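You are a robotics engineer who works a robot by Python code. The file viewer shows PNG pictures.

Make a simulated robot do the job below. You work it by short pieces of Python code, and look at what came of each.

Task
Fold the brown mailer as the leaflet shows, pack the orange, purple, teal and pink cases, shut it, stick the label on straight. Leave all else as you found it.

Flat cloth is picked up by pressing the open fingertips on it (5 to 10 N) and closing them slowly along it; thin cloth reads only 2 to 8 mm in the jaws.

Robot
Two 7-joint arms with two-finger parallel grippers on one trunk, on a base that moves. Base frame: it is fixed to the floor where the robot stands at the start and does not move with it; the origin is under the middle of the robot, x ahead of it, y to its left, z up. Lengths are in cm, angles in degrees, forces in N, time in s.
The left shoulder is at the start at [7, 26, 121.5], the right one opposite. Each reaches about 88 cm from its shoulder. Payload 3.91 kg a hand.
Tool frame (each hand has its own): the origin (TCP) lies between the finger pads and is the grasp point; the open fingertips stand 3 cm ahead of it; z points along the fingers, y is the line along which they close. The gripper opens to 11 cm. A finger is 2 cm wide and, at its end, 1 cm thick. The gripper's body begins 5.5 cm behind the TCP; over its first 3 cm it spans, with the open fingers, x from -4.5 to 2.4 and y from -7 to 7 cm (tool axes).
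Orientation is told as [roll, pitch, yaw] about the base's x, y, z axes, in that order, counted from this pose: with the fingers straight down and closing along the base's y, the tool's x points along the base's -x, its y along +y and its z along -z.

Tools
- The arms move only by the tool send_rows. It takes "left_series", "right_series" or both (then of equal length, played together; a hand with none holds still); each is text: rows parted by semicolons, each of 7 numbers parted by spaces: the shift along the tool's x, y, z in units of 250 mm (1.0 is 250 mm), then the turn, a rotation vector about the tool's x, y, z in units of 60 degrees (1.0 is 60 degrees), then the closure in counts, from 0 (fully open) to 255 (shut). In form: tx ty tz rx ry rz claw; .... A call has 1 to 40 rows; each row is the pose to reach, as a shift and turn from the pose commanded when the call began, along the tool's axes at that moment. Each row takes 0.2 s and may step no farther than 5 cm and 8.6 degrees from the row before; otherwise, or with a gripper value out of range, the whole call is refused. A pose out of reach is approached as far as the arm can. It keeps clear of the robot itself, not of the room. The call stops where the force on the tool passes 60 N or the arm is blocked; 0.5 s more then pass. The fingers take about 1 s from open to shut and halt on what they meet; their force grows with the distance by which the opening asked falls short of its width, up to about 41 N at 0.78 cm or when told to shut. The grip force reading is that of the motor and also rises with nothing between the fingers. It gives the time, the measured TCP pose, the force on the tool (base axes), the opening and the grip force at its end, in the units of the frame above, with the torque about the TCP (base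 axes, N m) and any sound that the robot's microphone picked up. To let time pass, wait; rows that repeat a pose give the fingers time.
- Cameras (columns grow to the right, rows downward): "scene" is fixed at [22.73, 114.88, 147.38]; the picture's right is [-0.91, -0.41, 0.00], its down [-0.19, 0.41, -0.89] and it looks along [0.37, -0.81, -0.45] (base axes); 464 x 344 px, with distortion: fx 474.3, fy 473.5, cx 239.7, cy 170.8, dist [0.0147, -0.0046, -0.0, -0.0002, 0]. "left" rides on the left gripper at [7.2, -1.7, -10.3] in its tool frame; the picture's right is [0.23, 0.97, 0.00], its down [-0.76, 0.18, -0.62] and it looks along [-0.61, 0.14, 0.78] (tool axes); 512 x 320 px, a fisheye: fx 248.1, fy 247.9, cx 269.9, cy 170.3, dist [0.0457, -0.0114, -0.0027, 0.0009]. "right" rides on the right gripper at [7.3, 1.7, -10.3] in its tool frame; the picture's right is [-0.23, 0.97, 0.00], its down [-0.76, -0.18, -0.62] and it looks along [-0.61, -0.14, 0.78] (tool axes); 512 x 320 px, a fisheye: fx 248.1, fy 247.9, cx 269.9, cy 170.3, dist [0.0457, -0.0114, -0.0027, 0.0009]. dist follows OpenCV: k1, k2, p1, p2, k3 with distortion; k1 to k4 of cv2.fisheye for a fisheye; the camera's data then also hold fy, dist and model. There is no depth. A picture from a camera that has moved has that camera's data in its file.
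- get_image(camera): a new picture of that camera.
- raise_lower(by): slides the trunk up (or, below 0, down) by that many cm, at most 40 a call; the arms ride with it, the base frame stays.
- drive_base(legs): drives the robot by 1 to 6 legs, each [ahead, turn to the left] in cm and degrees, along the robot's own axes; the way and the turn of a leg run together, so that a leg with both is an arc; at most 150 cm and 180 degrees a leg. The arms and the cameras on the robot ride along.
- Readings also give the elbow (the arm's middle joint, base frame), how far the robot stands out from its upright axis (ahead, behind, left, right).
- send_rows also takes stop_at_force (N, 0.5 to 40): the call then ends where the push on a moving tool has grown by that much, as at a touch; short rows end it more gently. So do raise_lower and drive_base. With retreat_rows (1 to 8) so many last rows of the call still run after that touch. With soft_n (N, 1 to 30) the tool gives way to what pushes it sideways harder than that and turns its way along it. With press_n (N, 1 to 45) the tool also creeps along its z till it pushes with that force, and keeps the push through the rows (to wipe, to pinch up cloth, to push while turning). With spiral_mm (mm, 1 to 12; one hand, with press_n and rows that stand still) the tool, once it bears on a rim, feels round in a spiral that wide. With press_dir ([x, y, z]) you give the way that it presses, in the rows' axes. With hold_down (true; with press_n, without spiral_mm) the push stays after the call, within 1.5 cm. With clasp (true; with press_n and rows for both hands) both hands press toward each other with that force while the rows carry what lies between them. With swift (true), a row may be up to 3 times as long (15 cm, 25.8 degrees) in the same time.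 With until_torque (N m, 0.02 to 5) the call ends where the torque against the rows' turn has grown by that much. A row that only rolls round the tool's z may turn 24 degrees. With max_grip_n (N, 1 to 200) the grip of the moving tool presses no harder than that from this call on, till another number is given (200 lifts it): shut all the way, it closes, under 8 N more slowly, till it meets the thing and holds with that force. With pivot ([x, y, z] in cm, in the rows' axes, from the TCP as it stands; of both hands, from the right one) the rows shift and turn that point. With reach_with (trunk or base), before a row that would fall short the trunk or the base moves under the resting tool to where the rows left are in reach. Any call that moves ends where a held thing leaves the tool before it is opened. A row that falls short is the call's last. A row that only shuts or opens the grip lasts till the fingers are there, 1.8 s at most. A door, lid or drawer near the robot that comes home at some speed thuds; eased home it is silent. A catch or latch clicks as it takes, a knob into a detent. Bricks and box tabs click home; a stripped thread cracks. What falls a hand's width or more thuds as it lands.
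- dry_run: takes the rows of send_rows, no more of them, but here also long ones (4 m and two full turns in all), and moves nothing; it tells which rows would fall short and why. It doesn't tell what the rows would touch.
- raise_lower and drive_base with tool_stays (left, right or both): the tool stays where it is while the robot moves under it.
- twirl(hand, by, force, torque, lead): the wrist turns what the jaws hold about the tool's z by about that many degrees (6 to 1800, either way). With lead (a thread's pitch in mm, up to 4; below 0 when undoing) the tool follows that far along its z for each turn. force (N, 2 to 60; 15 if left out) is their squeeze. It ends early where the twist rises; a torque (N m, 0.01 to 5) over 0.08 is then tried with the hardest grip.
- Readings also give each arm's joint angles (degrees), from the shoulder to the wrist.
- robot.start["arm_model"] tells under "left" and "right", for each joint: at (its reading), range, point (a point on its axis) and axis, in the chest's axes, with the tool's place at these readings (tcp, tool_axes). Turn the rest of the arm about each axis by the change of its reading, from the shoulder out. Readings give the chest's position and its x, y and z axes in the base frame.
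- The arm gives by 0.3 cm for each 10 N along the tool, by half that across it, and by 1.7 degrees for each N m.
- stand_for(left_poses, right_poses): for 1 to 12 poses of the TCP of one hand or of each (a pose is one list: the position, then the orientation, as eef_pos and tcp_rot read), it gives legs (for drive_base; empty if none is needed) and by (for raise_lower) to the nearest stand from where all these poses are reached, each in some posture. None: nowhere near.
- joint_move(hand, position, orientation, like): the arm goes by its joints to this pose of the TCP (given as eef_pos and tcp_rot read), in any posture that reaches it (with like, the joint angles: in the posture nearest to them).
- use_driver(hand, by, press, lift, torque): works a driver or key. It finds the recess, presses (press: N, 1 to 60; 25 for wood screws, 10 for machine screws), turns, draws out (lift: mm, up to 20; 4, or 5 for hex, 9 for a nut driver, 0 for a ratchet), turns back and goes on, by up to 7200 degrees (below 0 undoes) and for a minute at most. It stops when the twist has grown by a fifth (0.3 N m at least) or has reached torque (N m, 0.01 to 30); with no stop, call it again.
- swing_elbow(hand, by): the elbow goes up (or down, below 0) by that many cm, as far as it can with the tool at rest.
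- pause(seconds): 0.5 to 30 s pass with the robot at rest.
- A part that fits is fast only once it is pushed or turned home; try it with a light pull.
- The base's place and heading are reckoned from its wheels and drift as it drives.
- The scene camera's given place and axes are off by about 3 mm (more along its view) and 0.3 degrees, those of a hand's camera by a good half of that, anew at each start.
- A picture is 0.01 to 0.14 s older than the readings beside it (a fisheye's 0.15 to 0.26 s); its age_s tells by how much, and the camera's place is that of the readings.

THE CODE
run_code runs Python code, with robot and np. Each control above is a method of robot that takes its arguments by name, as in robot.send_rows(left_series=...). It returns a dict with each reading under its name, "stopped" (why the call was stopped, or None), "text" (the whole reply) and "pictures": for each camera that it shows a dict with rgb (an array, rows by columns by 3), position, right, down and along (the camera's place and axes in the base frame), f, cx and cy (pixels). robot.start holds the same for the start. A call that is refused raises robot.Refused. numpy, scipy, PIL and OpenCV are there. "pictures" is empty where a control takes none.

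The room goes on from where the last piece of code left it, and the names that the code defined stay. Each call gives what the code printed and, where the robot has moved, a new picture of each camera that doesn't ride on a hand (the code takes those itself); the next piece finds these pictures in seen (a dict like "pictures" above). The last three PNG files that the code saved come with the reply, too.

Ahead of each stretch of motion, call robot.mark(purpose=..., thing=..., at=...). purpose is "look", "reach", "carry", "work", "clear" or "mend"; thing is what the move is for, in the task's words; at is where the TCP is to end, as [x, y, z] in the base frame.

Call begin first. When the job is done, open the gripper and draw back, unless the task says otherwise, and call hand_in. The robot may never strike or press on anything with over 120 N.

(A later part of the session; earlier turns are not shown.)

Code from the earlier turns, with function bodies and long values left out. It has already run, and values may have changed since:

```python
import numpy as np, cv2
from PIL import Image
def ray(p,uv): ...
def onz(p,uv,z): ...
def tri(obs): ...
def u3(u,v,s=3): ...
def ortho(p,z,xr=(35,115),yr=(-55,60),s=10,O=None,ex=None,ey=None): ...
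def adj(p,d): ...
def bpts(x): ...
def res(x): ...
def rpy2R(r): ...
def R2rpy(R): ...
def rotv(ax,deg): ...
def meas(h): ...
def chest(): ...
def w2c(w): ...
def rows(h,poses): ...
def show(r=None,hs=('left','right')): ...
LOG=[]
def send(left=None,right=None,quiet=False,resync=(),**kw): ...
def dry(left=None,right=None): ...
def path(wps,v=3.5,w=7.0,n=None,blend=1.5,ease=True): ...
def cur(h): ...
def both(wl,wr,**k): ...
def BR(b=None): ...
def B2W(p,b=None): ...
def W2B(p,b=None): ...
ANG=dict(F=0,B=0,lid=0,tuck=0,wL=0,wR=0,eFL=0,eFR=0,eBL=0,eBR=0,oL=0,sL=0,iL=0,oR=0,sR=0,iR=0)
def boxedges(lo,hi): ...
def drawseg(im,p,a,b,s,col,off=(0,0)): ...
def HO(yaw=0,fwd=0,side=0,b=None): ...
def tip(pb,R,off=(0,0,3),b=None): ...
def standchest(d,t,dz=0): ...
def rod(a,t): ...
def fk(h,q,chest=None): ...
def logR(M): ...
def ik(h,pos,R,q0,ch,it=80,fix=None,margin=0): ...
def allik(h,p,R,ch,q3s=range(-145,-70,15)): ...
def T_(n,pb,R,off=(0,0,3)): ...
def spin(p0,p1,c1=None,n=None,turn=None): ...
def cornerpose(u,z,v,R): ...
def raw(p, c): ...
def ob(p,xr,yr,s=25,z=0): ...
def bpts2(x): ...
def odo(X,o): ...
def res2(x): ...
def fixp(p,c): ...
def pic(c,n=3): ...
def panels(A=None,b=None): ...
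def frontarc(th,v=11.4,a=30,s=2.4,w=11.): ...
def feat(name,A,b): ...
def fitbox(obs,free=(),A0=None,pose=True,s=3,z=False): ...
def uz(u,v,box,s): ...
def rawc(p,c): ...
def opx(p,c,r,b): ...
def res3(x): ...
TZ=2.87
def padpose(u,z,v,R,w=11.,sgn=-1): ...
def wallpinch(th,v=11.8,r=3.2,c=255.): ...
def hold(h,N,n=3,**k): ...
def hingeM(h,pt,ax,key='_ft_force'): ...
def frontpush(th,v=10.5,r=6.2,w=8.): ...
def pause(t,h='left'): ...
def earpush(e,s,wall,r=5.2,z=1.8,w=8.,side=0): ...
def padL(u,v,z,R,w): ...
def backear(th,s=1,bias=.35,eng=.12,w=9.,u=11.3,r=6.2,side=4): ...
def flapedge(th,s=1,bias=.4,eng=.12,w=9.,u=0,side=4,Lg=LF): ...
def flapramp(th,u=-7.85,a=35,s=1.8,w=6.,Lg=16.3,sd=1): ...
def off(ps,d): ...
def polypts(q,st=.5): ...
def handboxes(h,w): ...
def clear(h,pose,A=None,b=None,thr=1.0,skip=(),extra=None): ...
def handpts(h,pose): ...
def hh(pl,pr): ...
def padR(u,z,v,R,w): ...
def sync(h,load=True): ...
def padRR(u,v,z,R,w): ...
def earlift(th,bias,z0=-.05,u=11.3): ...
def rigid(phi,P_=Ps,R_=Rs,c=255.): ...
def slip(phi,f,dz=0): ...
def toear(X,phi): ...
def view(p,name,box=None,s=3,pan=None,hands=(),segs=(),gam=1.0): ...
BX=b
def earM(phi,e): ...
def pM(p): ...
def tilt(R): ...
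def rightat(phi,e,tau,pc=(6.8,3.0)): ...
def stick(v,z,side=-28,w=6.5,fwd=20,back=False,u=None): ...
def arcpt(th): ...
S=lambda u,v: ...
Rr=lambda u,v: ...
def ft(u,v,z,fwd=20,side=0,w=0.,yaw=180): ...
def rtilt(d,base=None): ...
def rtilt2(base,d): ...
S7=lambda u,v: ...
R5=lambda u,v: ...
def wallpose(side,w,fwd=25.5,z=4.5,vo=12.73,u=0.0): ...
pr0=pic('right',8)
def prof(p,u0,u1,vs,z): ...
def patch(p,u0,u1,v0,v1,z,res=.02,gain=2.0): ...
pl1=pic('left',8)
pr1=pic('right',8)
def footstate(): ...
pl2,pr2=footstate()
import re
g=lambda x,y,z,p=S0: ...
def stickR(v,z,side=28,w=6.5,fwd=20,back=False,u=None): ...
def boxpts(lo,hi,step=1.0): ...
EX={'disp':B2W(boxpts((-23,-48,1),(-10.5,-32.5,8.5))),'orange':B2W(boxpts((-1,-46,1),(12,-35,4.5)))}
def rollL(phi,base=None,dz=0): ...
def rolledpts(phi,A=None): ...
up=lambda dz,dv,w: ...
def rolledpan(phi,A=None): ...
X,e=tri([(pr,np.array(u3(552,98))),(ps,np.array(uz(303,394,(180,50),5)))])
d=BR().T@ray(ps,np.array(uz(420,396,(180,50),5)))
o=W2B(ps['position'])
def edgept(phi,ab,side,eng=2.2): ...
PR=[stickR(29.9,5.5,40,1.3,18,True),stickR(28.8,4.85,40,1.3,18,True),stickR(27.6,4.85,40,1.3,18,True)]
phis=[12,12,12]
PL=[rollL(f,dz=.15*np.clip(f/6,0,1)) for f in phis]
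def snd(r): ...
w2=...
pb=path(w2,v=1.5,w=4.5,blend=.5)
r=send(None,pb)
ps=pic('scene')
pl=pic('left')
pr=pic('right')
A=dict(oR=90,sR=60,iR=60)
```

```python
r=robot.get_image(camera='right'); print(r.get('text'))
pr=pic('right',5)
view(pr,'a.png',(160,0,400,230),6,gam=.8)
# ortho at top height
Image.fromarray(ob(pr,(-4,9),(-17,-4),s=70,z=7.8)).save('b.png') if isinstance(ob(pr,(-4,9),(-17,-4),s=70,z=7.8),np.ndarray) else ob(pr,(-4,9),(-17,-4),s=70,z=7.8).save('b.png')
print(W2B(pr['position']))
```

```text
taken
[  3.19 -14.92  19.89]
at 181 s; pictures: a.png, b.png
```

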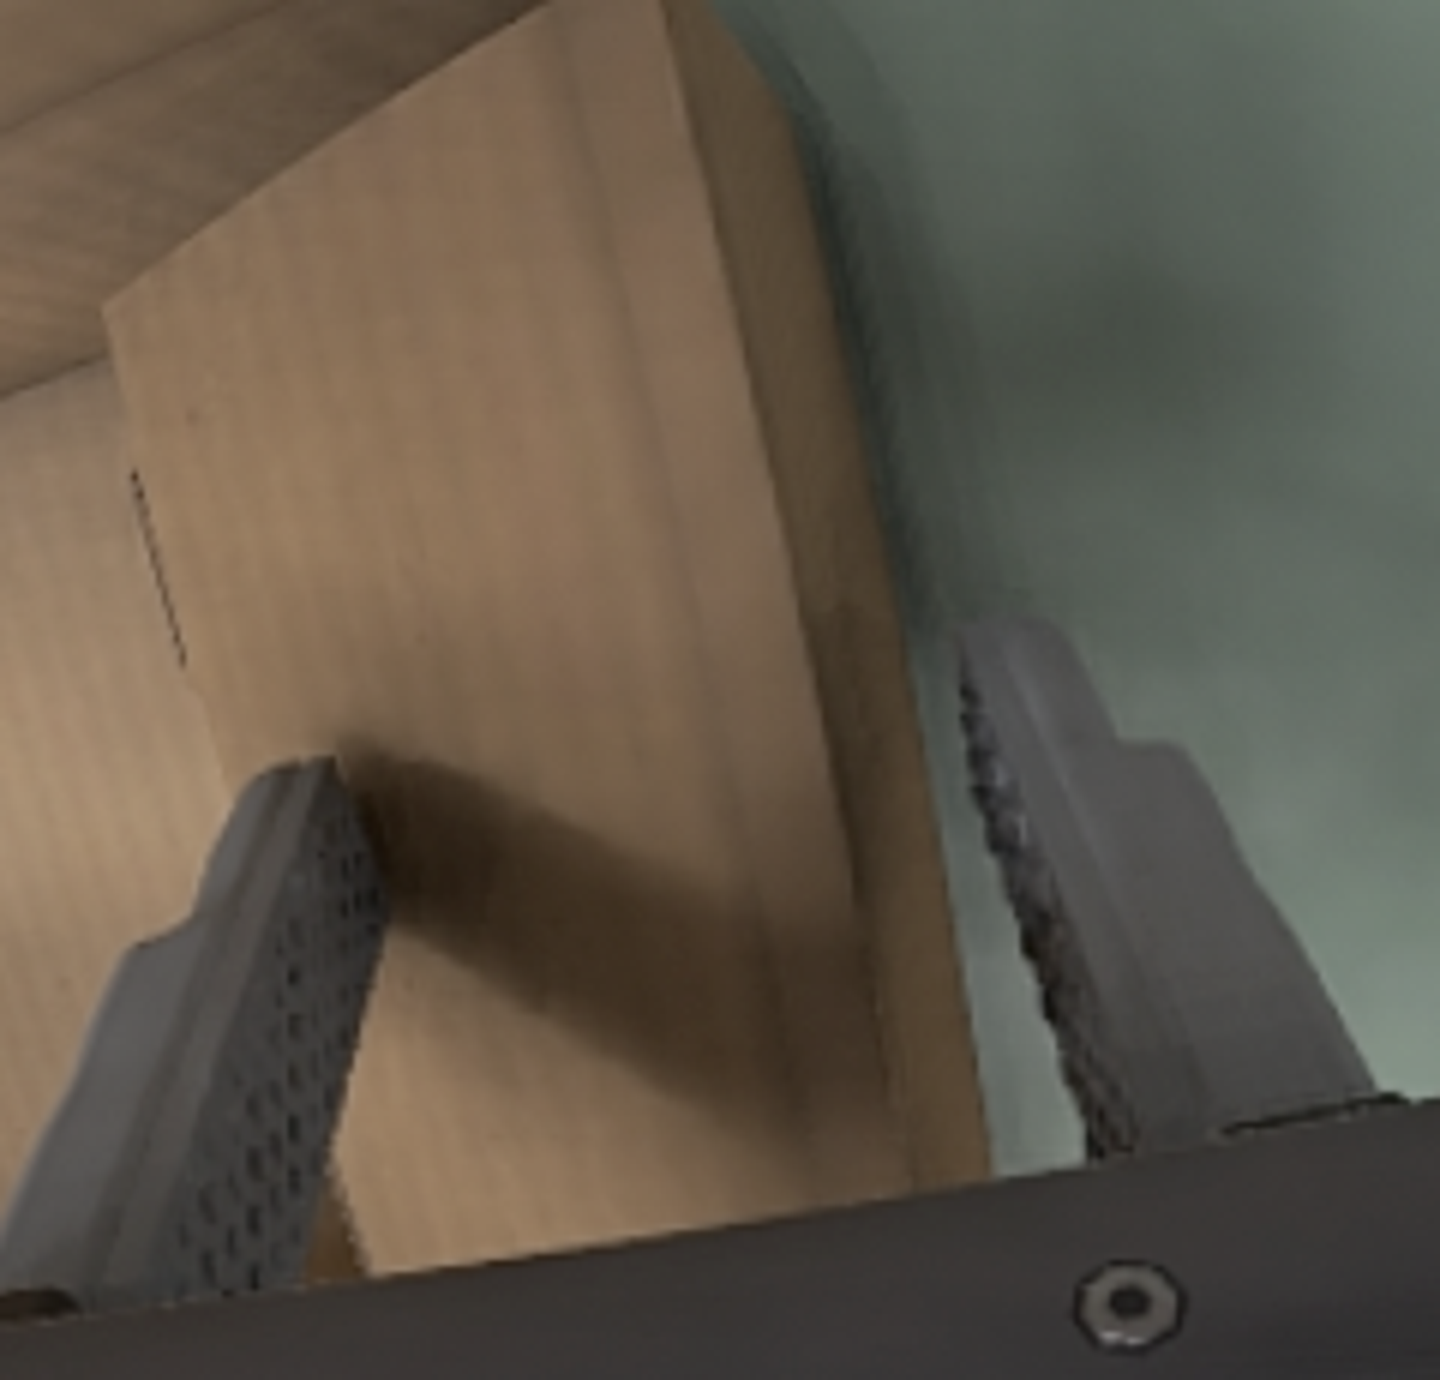

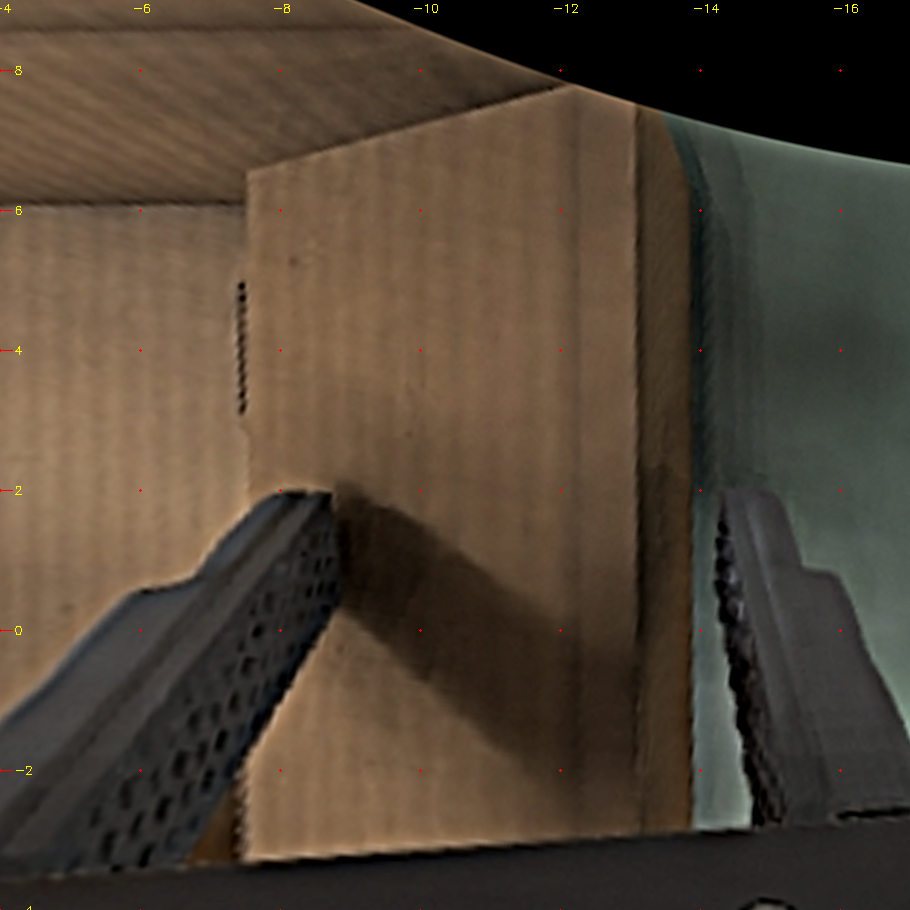

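```python
w2=[cur('right'),stickR(8.85,4.8,3,4.9,20.5),stickR(9.75,3.8,0,3.75,21.5),stickR(10.85,2.95,-1.5,2.55,22.5),stickR(11.9,2.4,-2.5,1.35,23.5)]
pb=path(w2,v=.75,w=3,blend=.3,ease=False)
pb+=[stickR(11.92,z,-2.5,1.35,24) for z in (2.35,2.1,1.85,1.6,1.35,1.1,.9)]
for q in pb:
    w=11*(1-q[2]/255); print(W2B(q[0]).round(2),round(w,2),'outer pad',W2B(q[0]+q[1]@np.array([0,(w/2+.12),TZ])).round(2),clear('right',q,dict(oR=90,sR=90,iR=90),thr=.8,skip=('base','oR','iR','eFR','eBR')))
print(hh([cur('left')]*4,pb[-4:])); dry(None,pb)
r=send(None,pb,stop_at_force=18); print(r['text'])
ps=pic('scene'); pl=pic('left'); pr=pic('right')
A=dict(oR=90,sR=90,iR=90)
print(W2B(meas('right')[0]),tilt(meas('right')[1]))
view(pl,'b.png',(420,100,512,290),7,gam=.7); view(pr,'c.png',s=3);
```

```text
[  0.01 -11.45   7.87] 5.34 outer pad [  1.   -13.92   4.89] []
[ -0.   -11.54   7.43] 4.98 outer pad [  1.   -13.97   4.58] []
[ -0.03 -11.67   6.84] 4.24 outer pad [  1.   -13.85   4.11] []
[ -0.07 -11.89   6.21] 3.38 outer pad [  1.   -13.71   3.56] ['fin+/sR:0.8']
[ -0.1  -12.2    5.62] 2.5 outer pad [  1.   -13.64   3.01] ['fin+/sR:0.6']
[ -0.14 -12.58   5.06] 1.35 outer pad [  1.   -13.49   2.47] ['fin+/sR:0.4', 'fin-/sR:0.1']
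[ -0.17 -12.6    5.  ] 1.35 outer pad [  1.   -13.51   2.42] ['fin+/sR:0.4', 'fin-/sR:0.1']
[ -0.17 -12.6    4.75] 1.35 outer pad [  1.   -13.51   2.17] ['fin+/sR:0.4', 'fin-/sR:0.1', 'bump/sR:0.7']
[ -0.17 -12.6    4.5 ] 1.35 outer pad [  1.   -13.51   1.92] ['fin+/sR:0.4', 'fin-/sR:0.1', 'rail/sR:0.6', 'bump/sR:0.4']
[ -0.17 -12.6    4.25] 1.35 outer pad [  1.   -13.51   1.67] ['fin+/sR:0.3', 'fin-/sR:0.1', 'rail/sR:0.4', 'bump/sR:0.2']
[ -0.17 -12.6    4.  ] 1.35 outer pad [  1.   -13.51   1.42] ['fin+/sR:0.3', 'fin-/sR:0.1', 'rail/sR:0.1', 'bump/sR:-0.1']
[ -0.17 -12.6    3.75] 1.35 outer pad [  1.   -13.51   1.17] ['fin+/sR:0.3', 'fin-/sR:0.1', 'rail/sR:-0.1', 'bump/sR:-0.2']
[ -0.17 -12.6    3.55] 1.35 outer pad [  1.   -13.51   0.97] ['fin+/sR:0.3', 'fin-/sR:0.1', 'rail/sR:-0.3', 'bump/sR:-0.3']
[12.6, 12.6, 12.6, 12.6]
every row is in reach
t 182.9 stopped: stopped in row 7 (right hand): the force on the tool changed by as much as was asked; the commanded pose now lies on the row's line, as far along as the tool got
right pos [65.07, 3.68, 92.33] rot [-0.5, 22.1, -160.5] F [0.0, -2.0, 5.8] T [0.29, 0.05, -0.06] w 1.6 g 16.8 q [101.7, 17.7, -116.6, 111.6, -63.5, -20.0, -2.1]
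t: 182.9
left_eef_pos: [57.12, 27.04, 90.29]
left_tcp_rot: [-0.5, 22.8, -160.9]
left_ft_force: [-0.1, 2.1, 6.0]
left_torque: [-0.25, 0.16, 0.05]
left_gripper_width: 0.87
left_gripper_force: 40.9
left_joint angles: [102.3, 10.6, -121.8, 111.3, -63.3, -21.2, 11.7]
left_elbow: [44.12, 42.62, 127.73]
right_eef_pos: [65.07, 3.68, 92.33]
right_tcp_rot: [-0.5, 22.1, -160.5]
right_ft_force: [0.0, -2.0, 5.8]
right_torque: [0.29, 0.05, -0.06]
right_gripper_width: 1.6
right_gripper_force: 16.8
right_joint angles: [101.7, 17.7, -116.6, 111.6, -63.5, -20.0, -2.1]
right_elbow: [61.3, -19.93, 127.4]
right joints allow a turn about the tool's z of: [170.0, -180.0]
trunk travel left (down, up): [-72.4, 21.6]
robot x, y, heading: [10.24, 1.78, 16.2]
stands out: [58.7, 28.4, 37.7, 41.9]
chest position: [9.92, 1.51, 121.42]
chest axes: [[0.9615, 0.2748, 0.0007], [-0.2748, 0.9615, -0.0004], [-0.0008, 0.0002, 1.0]]
stops so far: 1, the hardest at 63 N
stopped in row 7 (right hand): the force on the tool changed by as much as was asked; the commanded pose now lies on the row's line, as far along as the tool got
[ -0.14 -12.19   5.89] (np.float64(22.099435737913662), np.float64(0.5672729689918318))
at 183 s; pictures: scene, b.png, c.png
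```

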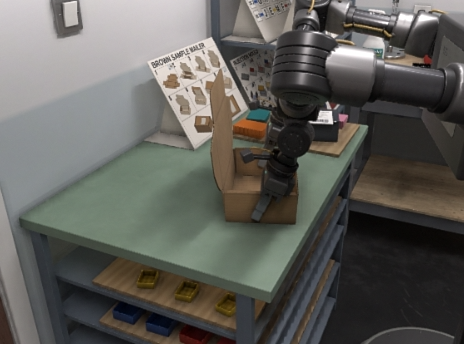

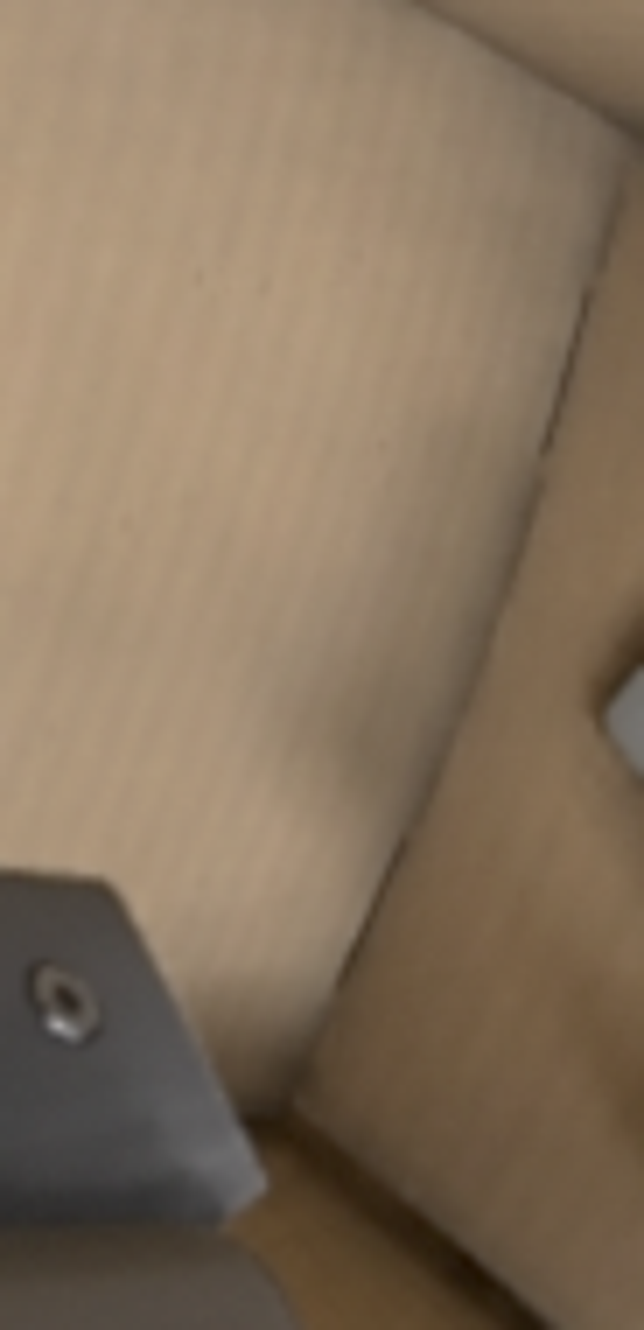

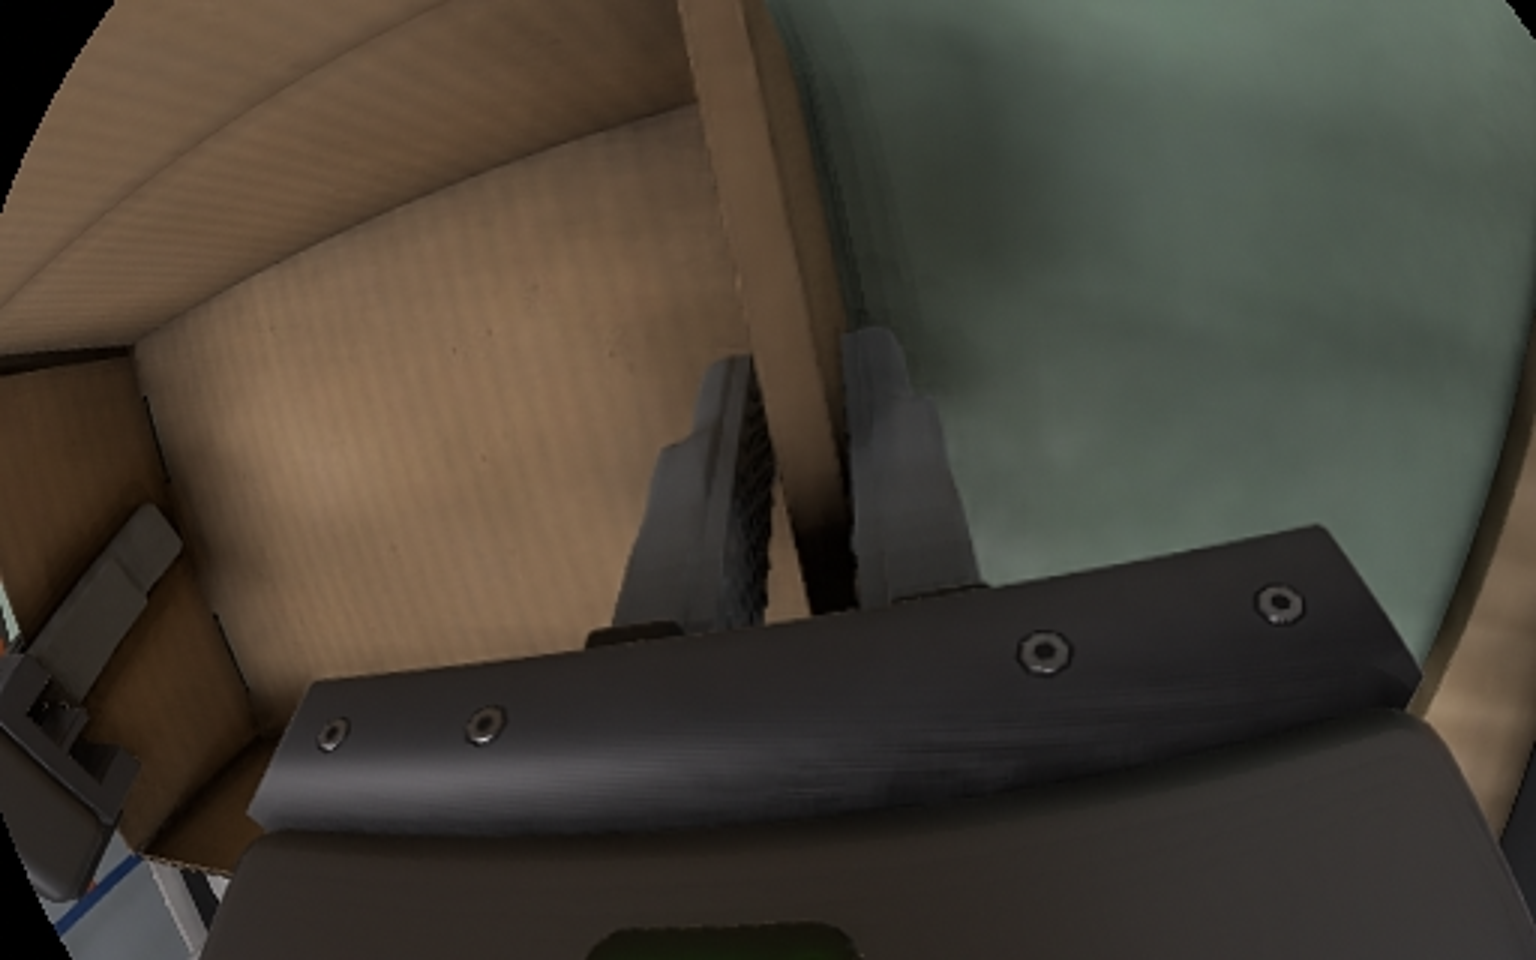

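```python
pl=pic('left',6); pr=pic('right',6)
for uv in ((590,290),(545,455),(402,840),(338,990),(630,160),(295,1100),(480,650)):
    print(uv,W2B(onz(pl,np.array(uz(*uv,(420,100),7)),BX['c'][2])).round(2))
im=ob(pl,(-9,9),(-14,-8),s=60,z=0); (Image.fromarray(im) if isinstance(im,np.ndarray) else im).save('a.png')
im=ob(pr,(-4,9),(-16,-9),s=80,z=8.0); (Image.fromarray(im) if isinstance(im,np.ndarray) else im).save('b.png')
im=ob(pr,(-9,9),(9,15),s=60,z=0); (Image.fromarray(im) if isinstance(im,np.ndarray) else im).save('c.png')
print(W2B(pr['position']),W2B(pl['position']))
```

```text
(590, 290) [  5.88 -11.41   0.  ]
(545, 455) [  3.31 -11.46   0.  ]
(402, 840) [ -2.99 -11.44   0.  ]
(338, 990) [ -5.63 -11.57   0.  ]
(630, 160) [  7.99 -11.66   0.  ]
(295, 1100) [ -7.7  -11.92   0.  ]
(480, 650) [  0.19 -11.5    0.  ]
[  2.38 -13.96  18.11] [ 2.84 14.16 16.47]
at 183 s; pictures: a.png, b.png, c.png
```

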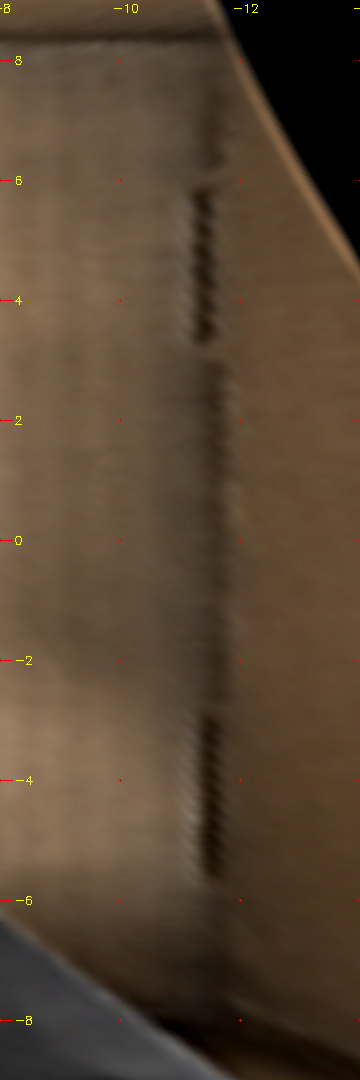

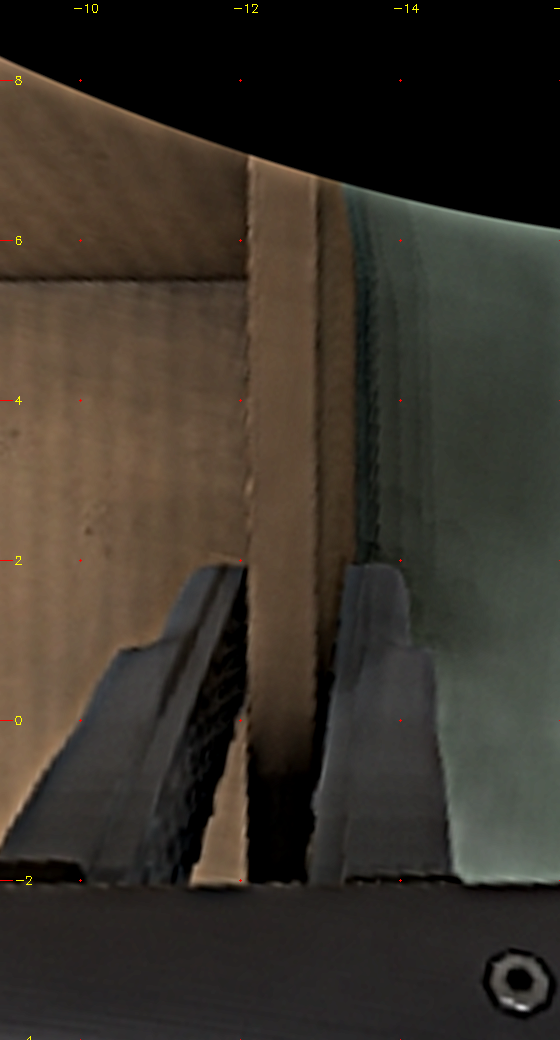

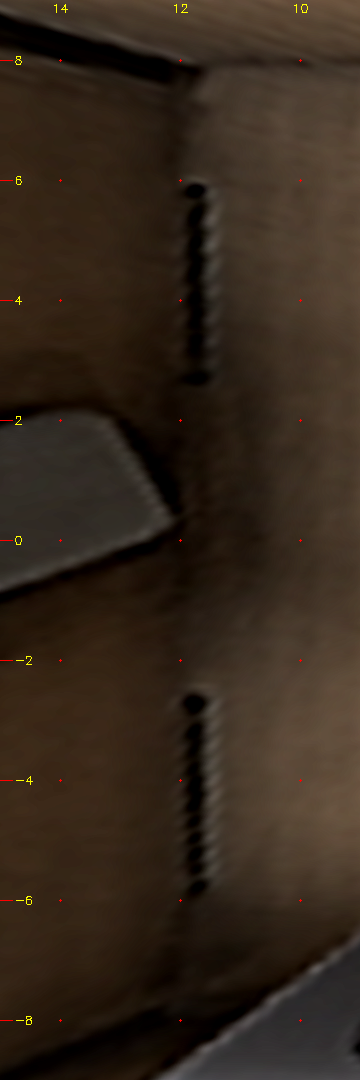

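```python
def wallposeR(side,w,fwd=24,z=4.5,vo=13.05,u=-0.15):
    R=HO(180,fwd,0); p=B2W([u,-(vo-w/2),z]); piv=B2W([u,-vo,7.7]); Q=rotv(BR()@np.array([1.,0,0]),-side)
    return (piv+Q@(p-piv),Q@R,w2c(w))
sync('right'); c=cur('right'); print(W2B(c[0]),c[2],tilt(wallposeR(2,2)[1]))
pa=[(meas('right')[0],c[1],w2c(2.0))]+[wallposeR(0,2.0,f,z,13.15) for f,z in ((22.7,5.5),(23.4,5.0),(24,4.6),(24,4.4))]
robot.mark(purpose='work',thing='right inner wall of the brown mailer',at=pa[-1][0].round(1).tolist())
pd=(c[1].T@np.array([0,0,-1.])).round(3).tolist()
r=send(None,pa); snd(r); print(W2B(meas('right')[0]),tilt(meas('right')[1]))
pd=(cur('right')[1].T@np.array([0,0,-1.])).round(3).tolist()
r=hold('right',14,3,press_dir=pd); snd(r); print(W2B(meas('right')[0]),tilt(meas('right')[1]))
pl=pic('left',5); pr=pic('right',5)
def sv(im,n): (Image.fromarray(im) if isinstance(im,np.ndarray) else im).save(n)
sv(ob(pl,(-9,9),(-14,-8),s=60,z=0),'a.png'); view(pr,'c.png',s=3);
```

```text
[ -0.1  -12.16   5.72] 223.70454545454544 (np.float64(24.012975603587194), np.float64(-2.0))
t 184.3 stopped: None
right pos [64.95, 3.8, 90.9] rot [-0.4, 24.1, -160.5] F [-0.1, 1.0, 4.3] T [0.22, 0.05, 0.02] w 2.05 g 2.7 q [99.9, 17.3, -117.5, 112.0, -62.9, -24.2, -1.5]
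SOUND: []
[ -0.22 -12.04   4.46] (np.float64(24.09955130724708), np.float64(0.46862921656938694))
t 185.1 stopped: None
right pos [64.98, 3.64, 90.56] rot [-0.5, 24.0, -160.5] F [1.0, 0.7, 8.9] T [0.08, 0.25, -0.01] w 2.07 g 3.2 q [99.4, 17.3, -117.6, 111.7, -62.6, -24.4, -1.8]
SOUND: []
[ -0.24 -12.2    4.12] (np.float64(23.999442518344015), np.float64(0.577606838683008))
at 185 s; pictures: scene, a.png, c.png
```

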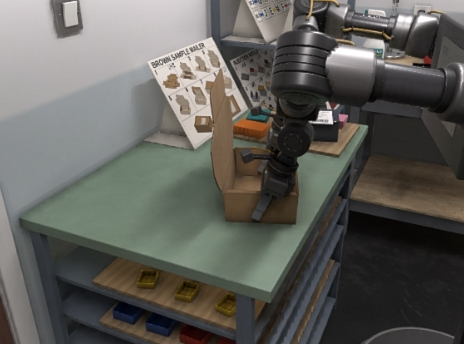

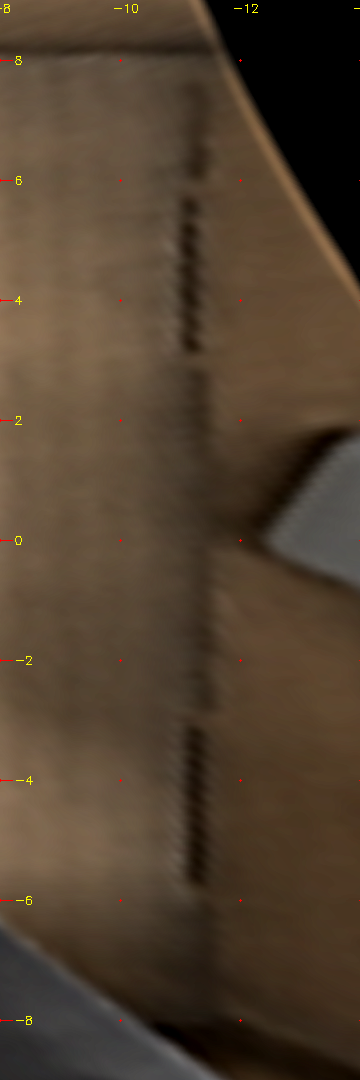

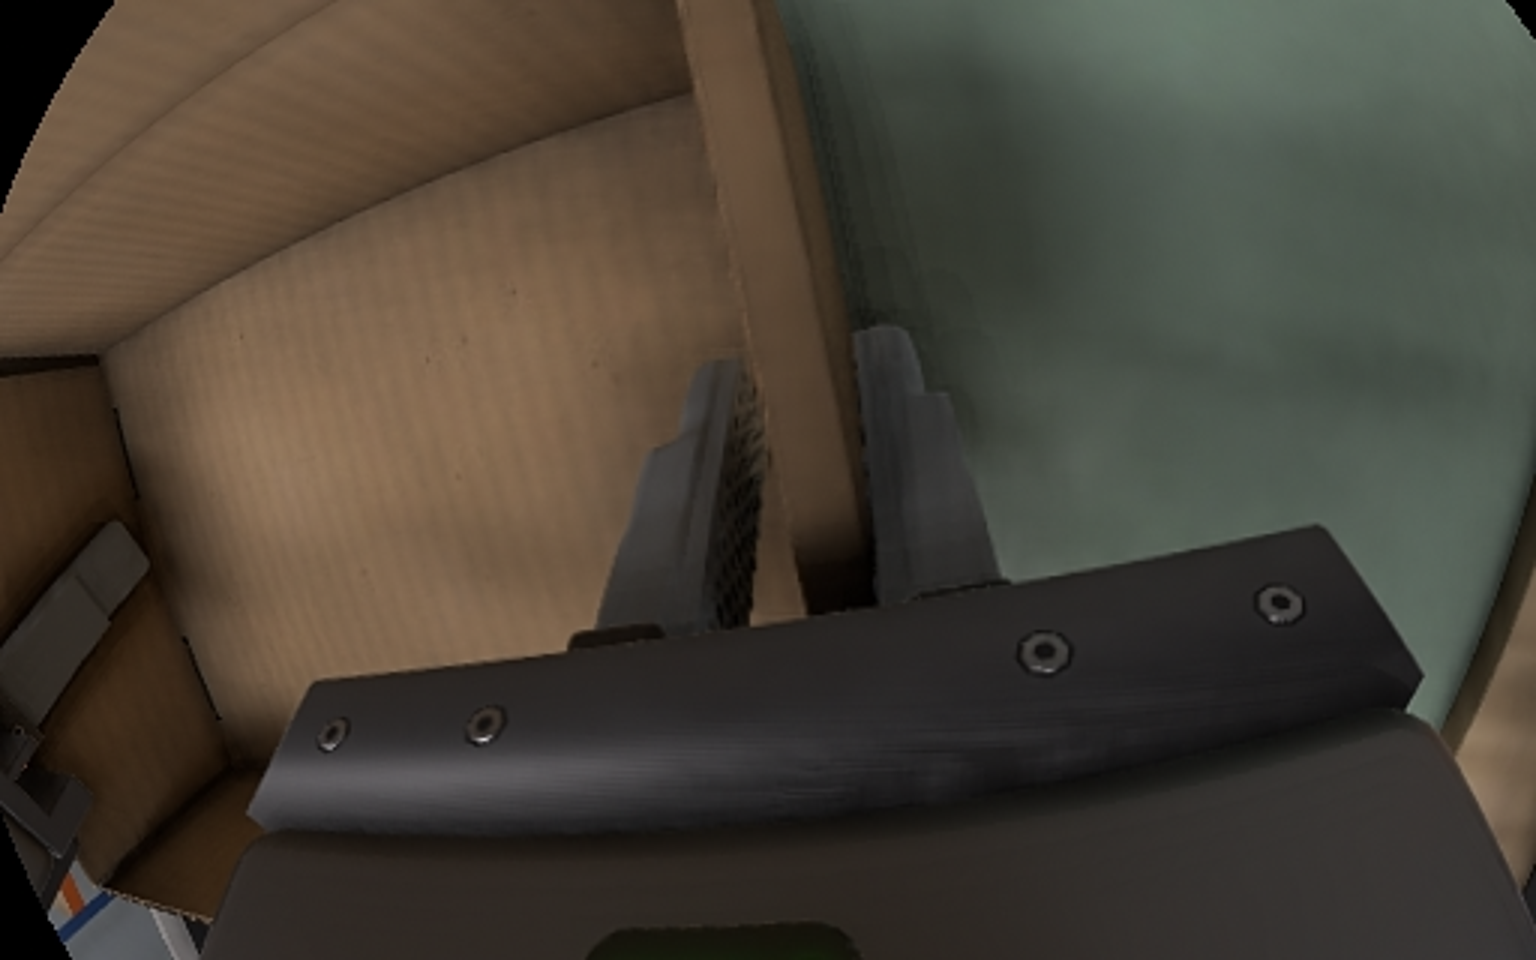

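```python
c=cur('right'); print(W2B(c[0]))
Rr=c[1]; Bm=BR()
def relR(dv,dz,w,side=0):
    piv=B2W([0,-13,7.8]); Q=rotv(Bm@np.array([1.,0,0]),-side)
    return (piv+Q@(c[0]+Bm@np.array([0,-dv,dz])-piv),Q@Rr,w2c(w))
pa=[relR(.1,0,1.7,.5),relR(.2,0,1.35,1),relR(.3,-.05,1.0,1.5),relR(.35,-.1,.95,1.5),relR(.35,-.25,.95,1.5),relR(.35,-.4,.95,1.5),relR(.35,-.55,.95,1.5),relR(.35,-.6,.95,1.5),relR(.35,-.6,.95,1.5)]
r=send(None,pa); snd(r); print(W2B(meas('right')[0]),tilt(meas('right')[1]))
pl=pic('left',5); pr=pic('right',5)
sv(ob(pl,(-9,9),(-14,-8),s=60,z=0),'a.png'); view(pr,'c.png',s=3); view(pl,'b.png',(420,100,512,290),7,gam=.7);
```

```text
[ -0.21 -12.2    3.88]
t 187.0 stopped: None
right pos [65.06, 3.36, 90.48] rot [0.8, 23.8, -160.2] F [0.7, 0.1, 23.5] T [0.22, 0.8, 0.03] w 1.12 g 9.9 q [99.4, 17.1, -117.8, 111.3, -63.5, -23.9, -1.8]
SOUND: []
[ -0.26 -12.49   4.04] (np.float64(23.804265522294088), np.float64(-0.7120323491742313))
at 187 s; pictures: scene, a.png, c.png, b.png
```

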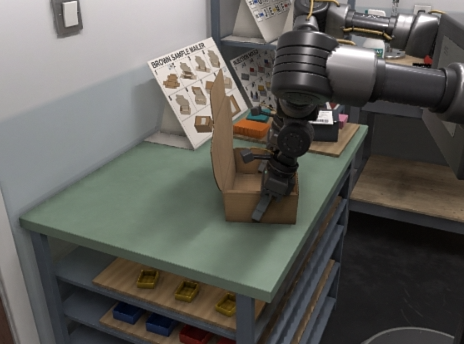

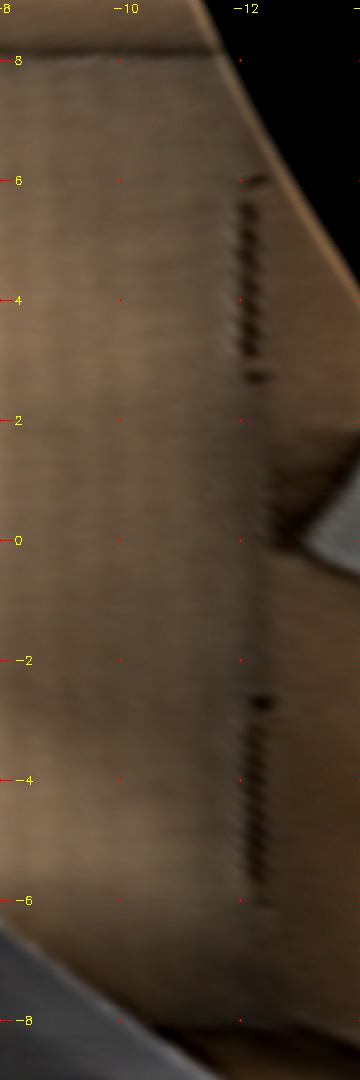

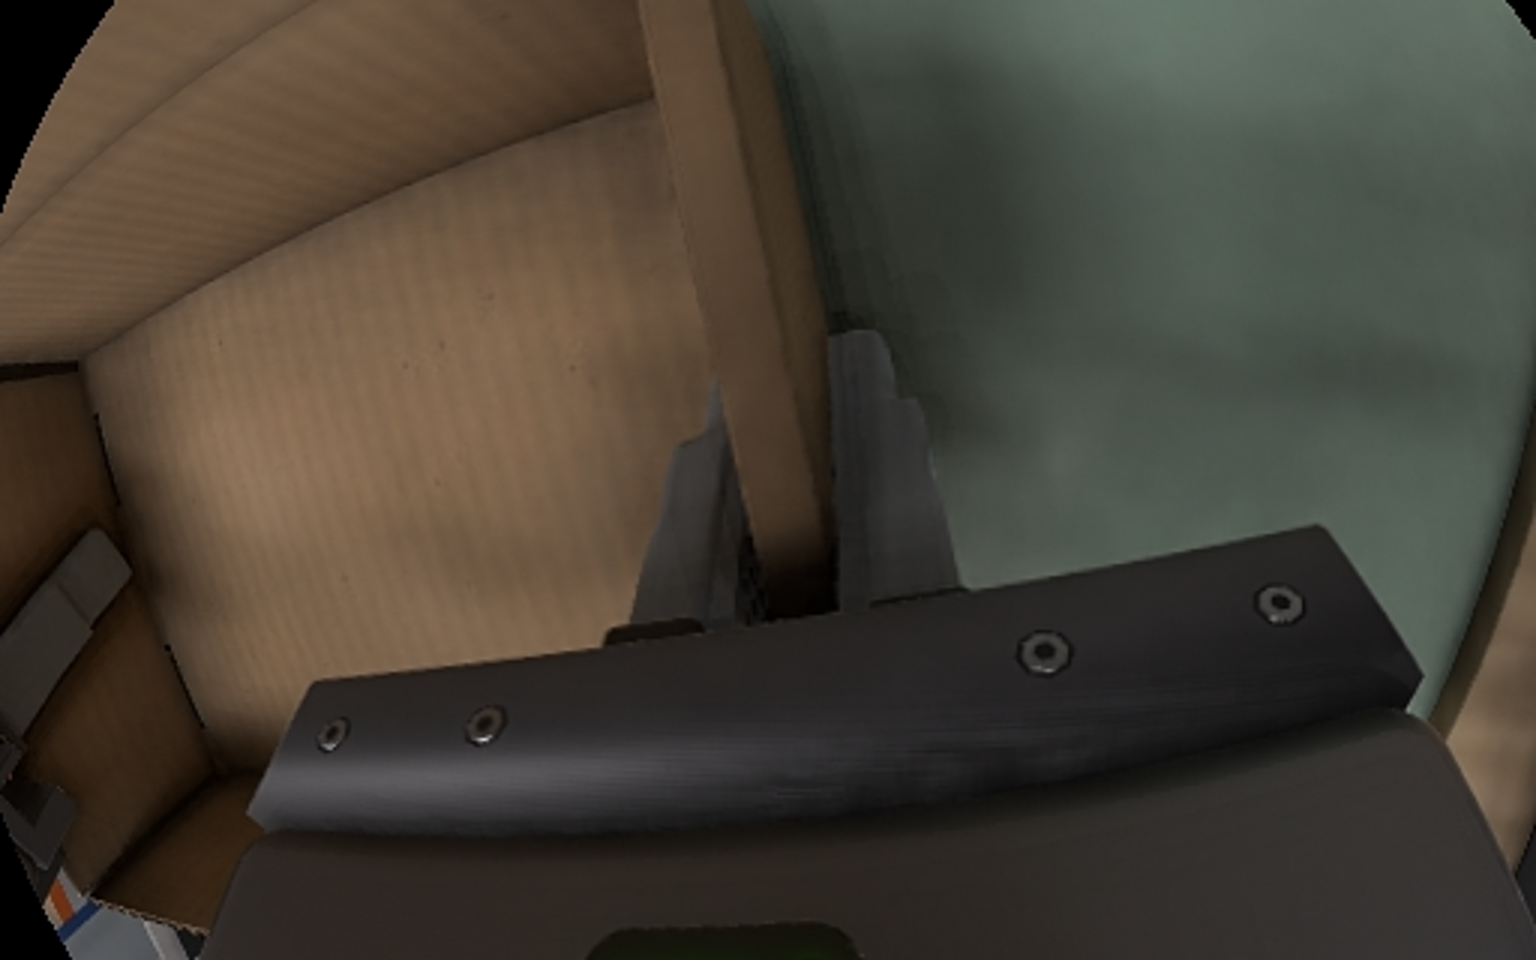

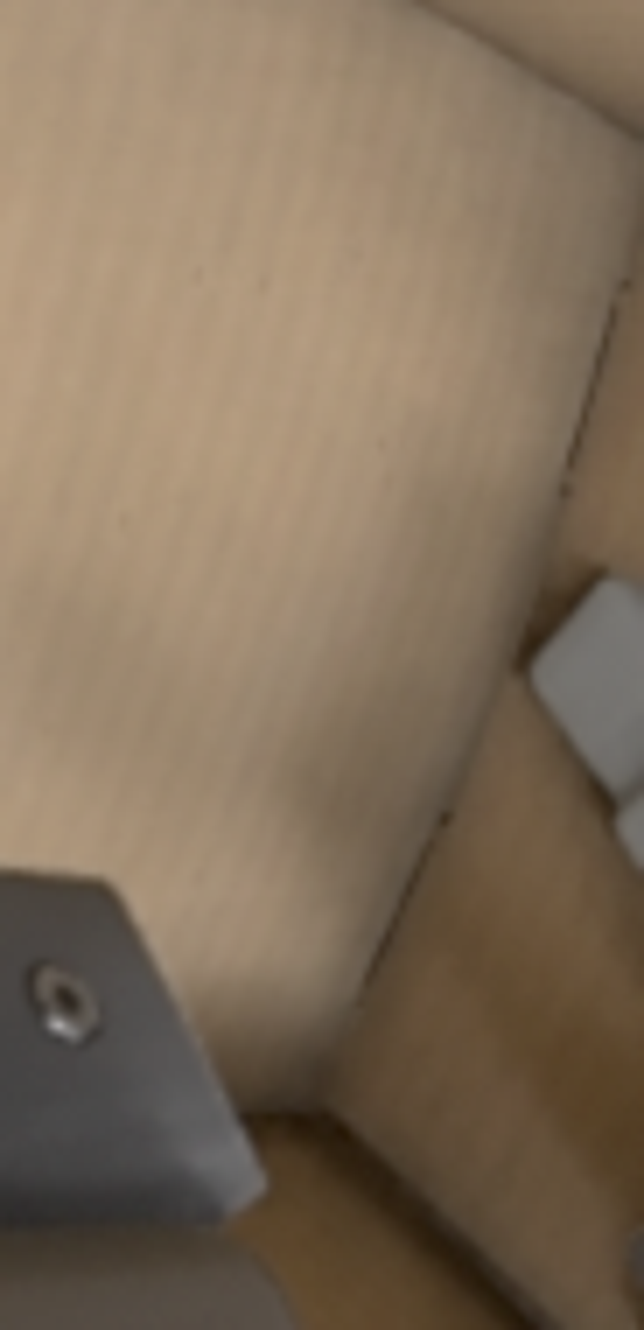

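```python
import ast
def parse(t):
    d={}
    for l in t.split('\n'):
        if ': ' in l:
            k,v=l.split(': ',1)
            try: d[k]=ast.literal_eval(v)
            except Exception: d[k]=v
    return d
for t in LOG[-48:]:
    d=parse(t)
    if 'left_eef_pos' not in d: continue
    P_=np.array(d['left_eef_pos']); R_=rpy2R(d['left_tcp_rot']); f,s=tilt(R_)
    bump=W2B(P_+R_@[-4.6,0,-6.3]); ti=W2B(P_+R_@[0,d['left_gripper_width']/2+.12,TZ])
    # bump plane height at v=12.1
    zb=bump[2]+(12.1-bump[1])*np.tan(np.radians(s))*np.cos(np.radians(f))**0
    print(d['t'],'tcp',W2B(P_).round(2),'f%.1f s%.1f'%(f,s),'bumpz@12.1 %.2f'%zb,'innertip',ti[1:].round(2),'F',(np.array(d['left_ft_force'])@BR()).round(0),'w',d['left_gripper_width'],'g',d['left_gripper_force'])
```

```text
77.7 tcp [-2.9   4.49  3.21] f0.3 s0.1 bumpz@12.1 9.50 innertip [-0.65  0.33] F [-0. -0.  0.] w 10.05 g 0.0
78.7 tcp [-2.76  4.73  2.87] f0.4 s-0.1 bumpz@12.1 9.12 innertip [-0.42  0.01] F [ 1.  3. 24.] w 10.05 g 0.1
82.8 tcp [-2.76  4.73  2.87] f0.4 s-0.1 bumpz@12.1 9.12 innertip [-0.42  0.01] F [-0.  2. 26.] w 10.05 g 0.0
87.0 tcp [-2.77  4.72  2.87] f0.3 s0.1 bumpz@12.1 9.16 innertip [-0.42 -0.01] F [-0.  2. 24.] w 10.05 g 0.0
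90.2 tcp [-2.75  4.74  2.87] f0.4 s-0.0 bumpz@12.1 9.14 innertip [-0.4  0. ] F [ 3.  3. 25.] w 10.05 g 0.4
92.2 tcp [-2.75  4.74  2.87] f0.4 s-0.0 bumpz@12.1 9.14 innertip [-0.4  0. ] F [ 3.  3. 25.] w 10.05 g 0.4
95.3 tcp [-2.75  4.74  2.87] f0.4 s-0.0 bumpz@12.1 9.14 innertip [-0.4  0. ] F [ 3.  3. 26.] w 10.05 g 0.1
101.8 tcp [-2.75  4.74  2.87] f0.4 s-0.0 bumpz@12.1 9.14 innertip [-0.4  0. ] F [ 2.  4. 25.] w 10.05 g 0.4
104.9 tcp [-2.8   4.7   2.87] f0.3 s-0.0 bumpz@12.1 9.15 innertip [-0.44  0.  ] F [-2.  2. 26.] w 10.05 g 0.4
105.5 tcp [-2.81  4.7   2.87] f0.4 s-0.0 bumpz@12.1 9.14 innertip [-0.45  0.  ] F [-1.  4. 36.] w 10.05 g 0.0
107.7 tcp [-2.78  4.7   2.94] f0.5 s-0.1 bumpz@12.1 9.19 innertip [-0.45  0.08] F [ 2.  3. 34.] w 10.05 g 0.5
113.6 tcp [ 0.92 22.88 13.3 ] f20.6 s-28.1 bumpz@12.1 24.21 innertip [18.62 12.45] F [ 0.  0. -0.] w 6.47 g 0.0
115.2 tcp [ 0.95 22.89 13.17] f20.9 s-28.1 bumpz@12.1 24.03 innertip [18.64 12.32] F [ 1. -0. -0.] w 6.46 g 0.0
117.5 tcp [ 0.65 12.8  11.96] f21.2 s-28.6 bumpz@12.1 17.45 innertip [ 8.57 11.13] F [-1.  4.  1.] w 6.39 g 0.0
119.2 tcp [ 1.   11.39 10.99] f22.0 s-23.6 bumpz@12.1 15.39 innertip [7.19 9.84] F [1. 4. 8.] w 6.54 g 0.2
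123.4 tcp [-9.84  4.38  8.28] f19.8 s-0.0 bumpz@12.1 12.65 innertip [4.26 5.58] F [-1. -0.  0.] w 0.0 g 31.9
124.8 tcp [-9.81  4.41  8.3 ] f19.8 s-0.0 bumpz@12.1 12.67 innertip [4.29 5.6 ] F [-2.  1. -0.] w 0.0 g 32.2
129.7 tcp [ 0.76 11.92 11.51] f21.8 s-28.3 bumpz@12.1 16.42 innertip [ 7.68 10.69] F [0. 2. 2.] w 6.46 g 0.0
131.1 tcp [ 0.69 11.45 10.71] f22.6 s-26.8 bumpz@12.1 15.20 innertip [7.22 9.83] F [-1.  1.  0.] w 6.51 g 0.5
133.4 tcp [ 0.06 11.23  7.45] f19.9 s-3.4 bumpz@12.1 11.77 innertip [8.56 4.9 ] F [-0. -1.  3.] w 4.79 g 0.2
134.9 tcp [-0.17 11.96  5.58] f20.0 s1.1 bumpz@12.1 9.93 innertip [11.18  2.87] F [ 2. -6. 11.] w 1.43 g 7.7
136.9 tcp [-0.17 12.21  5.59] f19.8 s1.3 bumpz@12.1 9.96 innertip [11.72  2.88] F [-2. -6.  0.] w 0.85 g 24.9
138.6 tcp [-0.09 12.18  5.15] f20.1 s0.8 bumpz@12.1 9.48 innertip [11.67  2.45] F [ 1.  0. 32.] w 0.86 g 26.1
140.3 tcp [-0.38 12.27  3.4 ] f17.7 s1.3 bumpz@12.1 8.00 innertip [11.64  0.65] F [-1. -0. 28.] w 1.15 g 1.4
143.2 tcp [-0.29 12.12  3.31] f17.5 s0.6 bumpz@12.1 7.94 innertip [11.6   0.57] F [-0.  0. 29.] w 0.86 g 41.3
144.4 tcp [-0.37 12.26  3.62] f17.9 s1.1 bumpz@12.1 8.20 innertip [10.9   0.86] F [-0. -0.  4.] w 2.57 g 0.9
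146.1 tcp [-0.09 12.23  4.24] f19.5 s3.8 bumpz@12.1 8.65 innertip [11.72  1.49] F [ 1. -4.  1.] w 1.14 g 10.4
148.0 tcp [-0.07 12.16  3.28] f17.8 s2.7 bumpz@12.1 7.88 innertip [11.6   0.52] F [-1.  2. 40.] w 1.14 g 12.3
149.8 tcp [-0.07 12.15  3.27] f17.6 s2.6 bumpz@12.1 7.88 innertip [11.62  0.51] F [-3.  7. 37.] w 1.08 g 41.4
150.9 tcp [-0.06 12.34  4.17] f22.9 s2.7 bumpz@12.1 8.17 innertip [11.78  1.5 ] F [ 4. -6.  5.] w 1.12 g 6.2
152.9 tcp [ 0.08 12.3   3.9 ] f24.2 s2.3 bumpz@12.1 7.75 innertip [11.73  1.26] F [ 7. -0. 48.] w 1.12 g 6.7
153.9 tcp [-0.11 12.32  4.22] f22.6 s0.9 bumpz@12.1 8.27 innertip [11.49  1.56] F [ 1. -2.  3.] w 1.51 g 0.5
156.9 tcp [-0.18 12.32  3.89] f23.1 s6.0 bumpz@12.1 7.89 innertip [11.65  1.15] F [ 8. -1. 29.] w 1.66 g 4.9
158.5 tcp [-0.03 12.45  3.95] f24.5 s10.8 bumpz@12.1 7.83 innertip [11.63  1.09] F [ 5. -4. 41.] w 2.46 g 8.3
160.1 tcp [-0.05 12.76  3.92] f24.5 s13.6 bumpz@12.1 7.77 innertip [10.71  0.7 ] F [ 4. -2. 36.] w 5.25 g 0.0
162.2 tcp [-0.08 12.86  4.43] f23.9 s11.3 bumpz@12.1 8.30 innertip [10.69  1.31] F [0. 0. 2.] w 5.25 g 0.1
163.5 tcp [-0.05 13.42  4.52] f23.9 s11.1 bumpz@12.1 8.28 innertip [11.23  1.41] F [ 0. -3.  3.] w 5.25 g 0.2
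164.8 tcp [ 0.02 13.69  4.47] f23.7 s11.2 bumpz@12.1 8.20 innertip [11.51  1.35] F [-1. -4.  2.] w 5.25 g 0.8
166.1 tcp [-0.14 13.88  4.48] f23.5 s11.0 bumpz@12.1 8.20 innertip [11.69  1.37] F [-1. -5.  5.] w 5.26 g 0.9
167.3 tcp [-0.05 12.45  4.57] f23.4 s2.1 bumpz@12.1 8.51 innertip [11.81  1.91] F [ 1. -4. -1.] w 1.23 g 2.0
169.9 tcp [-0.11 12.44  4.  ] f23.2 s0.6 bumpz@12.1 7.98 innertip [11.91  1.36] F [ 1. -0. 26.] w 0.88 g 41.2
174.0 tcp [-0.08 13.14  3.92] f23.7 s-9.6 bumpz@12.1 8.11 innertip [12.16  1.42] F [-1.  0. 21.] w 0.87 g 41.1
177.2 tcp [ 0.03 12.43  3.98] f23.3 s1.0 bumpz@12.1 7.94 innertip [11.92  1.34] F [-1.  4. 29.] w 0.88 g 41.2
180.7 tcp [-0.07 12.37  3.9 ] f23.3 s0.8 bumpz@12.1 7.86 innertip [11.85  1.26] F [ 1.  1. 27.] w 0.88 g 41.1
182.9 tcp [ 0.13 12.48  3.85] f22.8 s0.4 bumpz@12.1 7.87 innertip [11.95  1.2 ] F [1. 2. 6.] w 0.87 g 40.9
184.3 tcp [ 0.24 12.29  3.9 ] f22.6 s0.3 bumpz@12.1 7.95 innertip [11.74  1.25] F [2. 1. 7.] w 0.87 g 40.9
185.1 tcp [ 0.24 12.29  3.9 ] f22.6 s0.3 bumpz@12.1 7.95 innertip [11.74  1.25] F [ 1. -0.  6.] w 0.87 g 41.4
187.0 tcp [ 0.21 12.3   3.9 ] f22.5 s0.2 bumpz@12.1 7.96 innertip [11.75  1.25] F [ 3. -0.  5.] w 0.87 g 40.9
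at 187 s; pictures: none, as the robot has not moved
```

```python
def sup(c,n=12): return pic(c,n)
plN=sup('left'); prN=sup('right')
def strip(p,vr,gam=.55):
    B=BR(); im=ortho(p,BX['c'][2],(-8.5,8.5),vr,60,np.r_[BX['c'][:2],0],B[:,0],B[:,1]).astype(float)
    im=(im-im.min())/(np.percentile(im,99.5)-im.min()); im=(255*np.clip(im,0,1)**gam).astype(np.uint8).copy()
    for v in np.arange(np.ceil(vr[0]),vr[1]):
        x=int((vr[1]-v)*60); cv2.line(im,(x,0),(x,25),(255,0,0),1); cv2.putText(im,str(int(v)),(x+2,20),0,.5,(255,255,0))
    return im
ims=[strip(pr1,(10,14)),strip(pr0,(10,14)),strip(pr2,(10,14)),strip(prN,(10,14)),strip(plN,(-14,-10))[:,::-1]]
Image.fromarray(np.concatenate(ims,1)).save('a.png')
ims=[strip(pl1,(9.5,13.5),1),strip(pl2,(9.5,13.5),1),strip(plN,(9.5,13.5),1),strip(prN,(-13.5,-9.5),1)[:,::-1]]
Image.fromarray(np.concatenate(ims,1)).save('b.png')
```

```text
at 187 s; pictures: a.png, b.png
```

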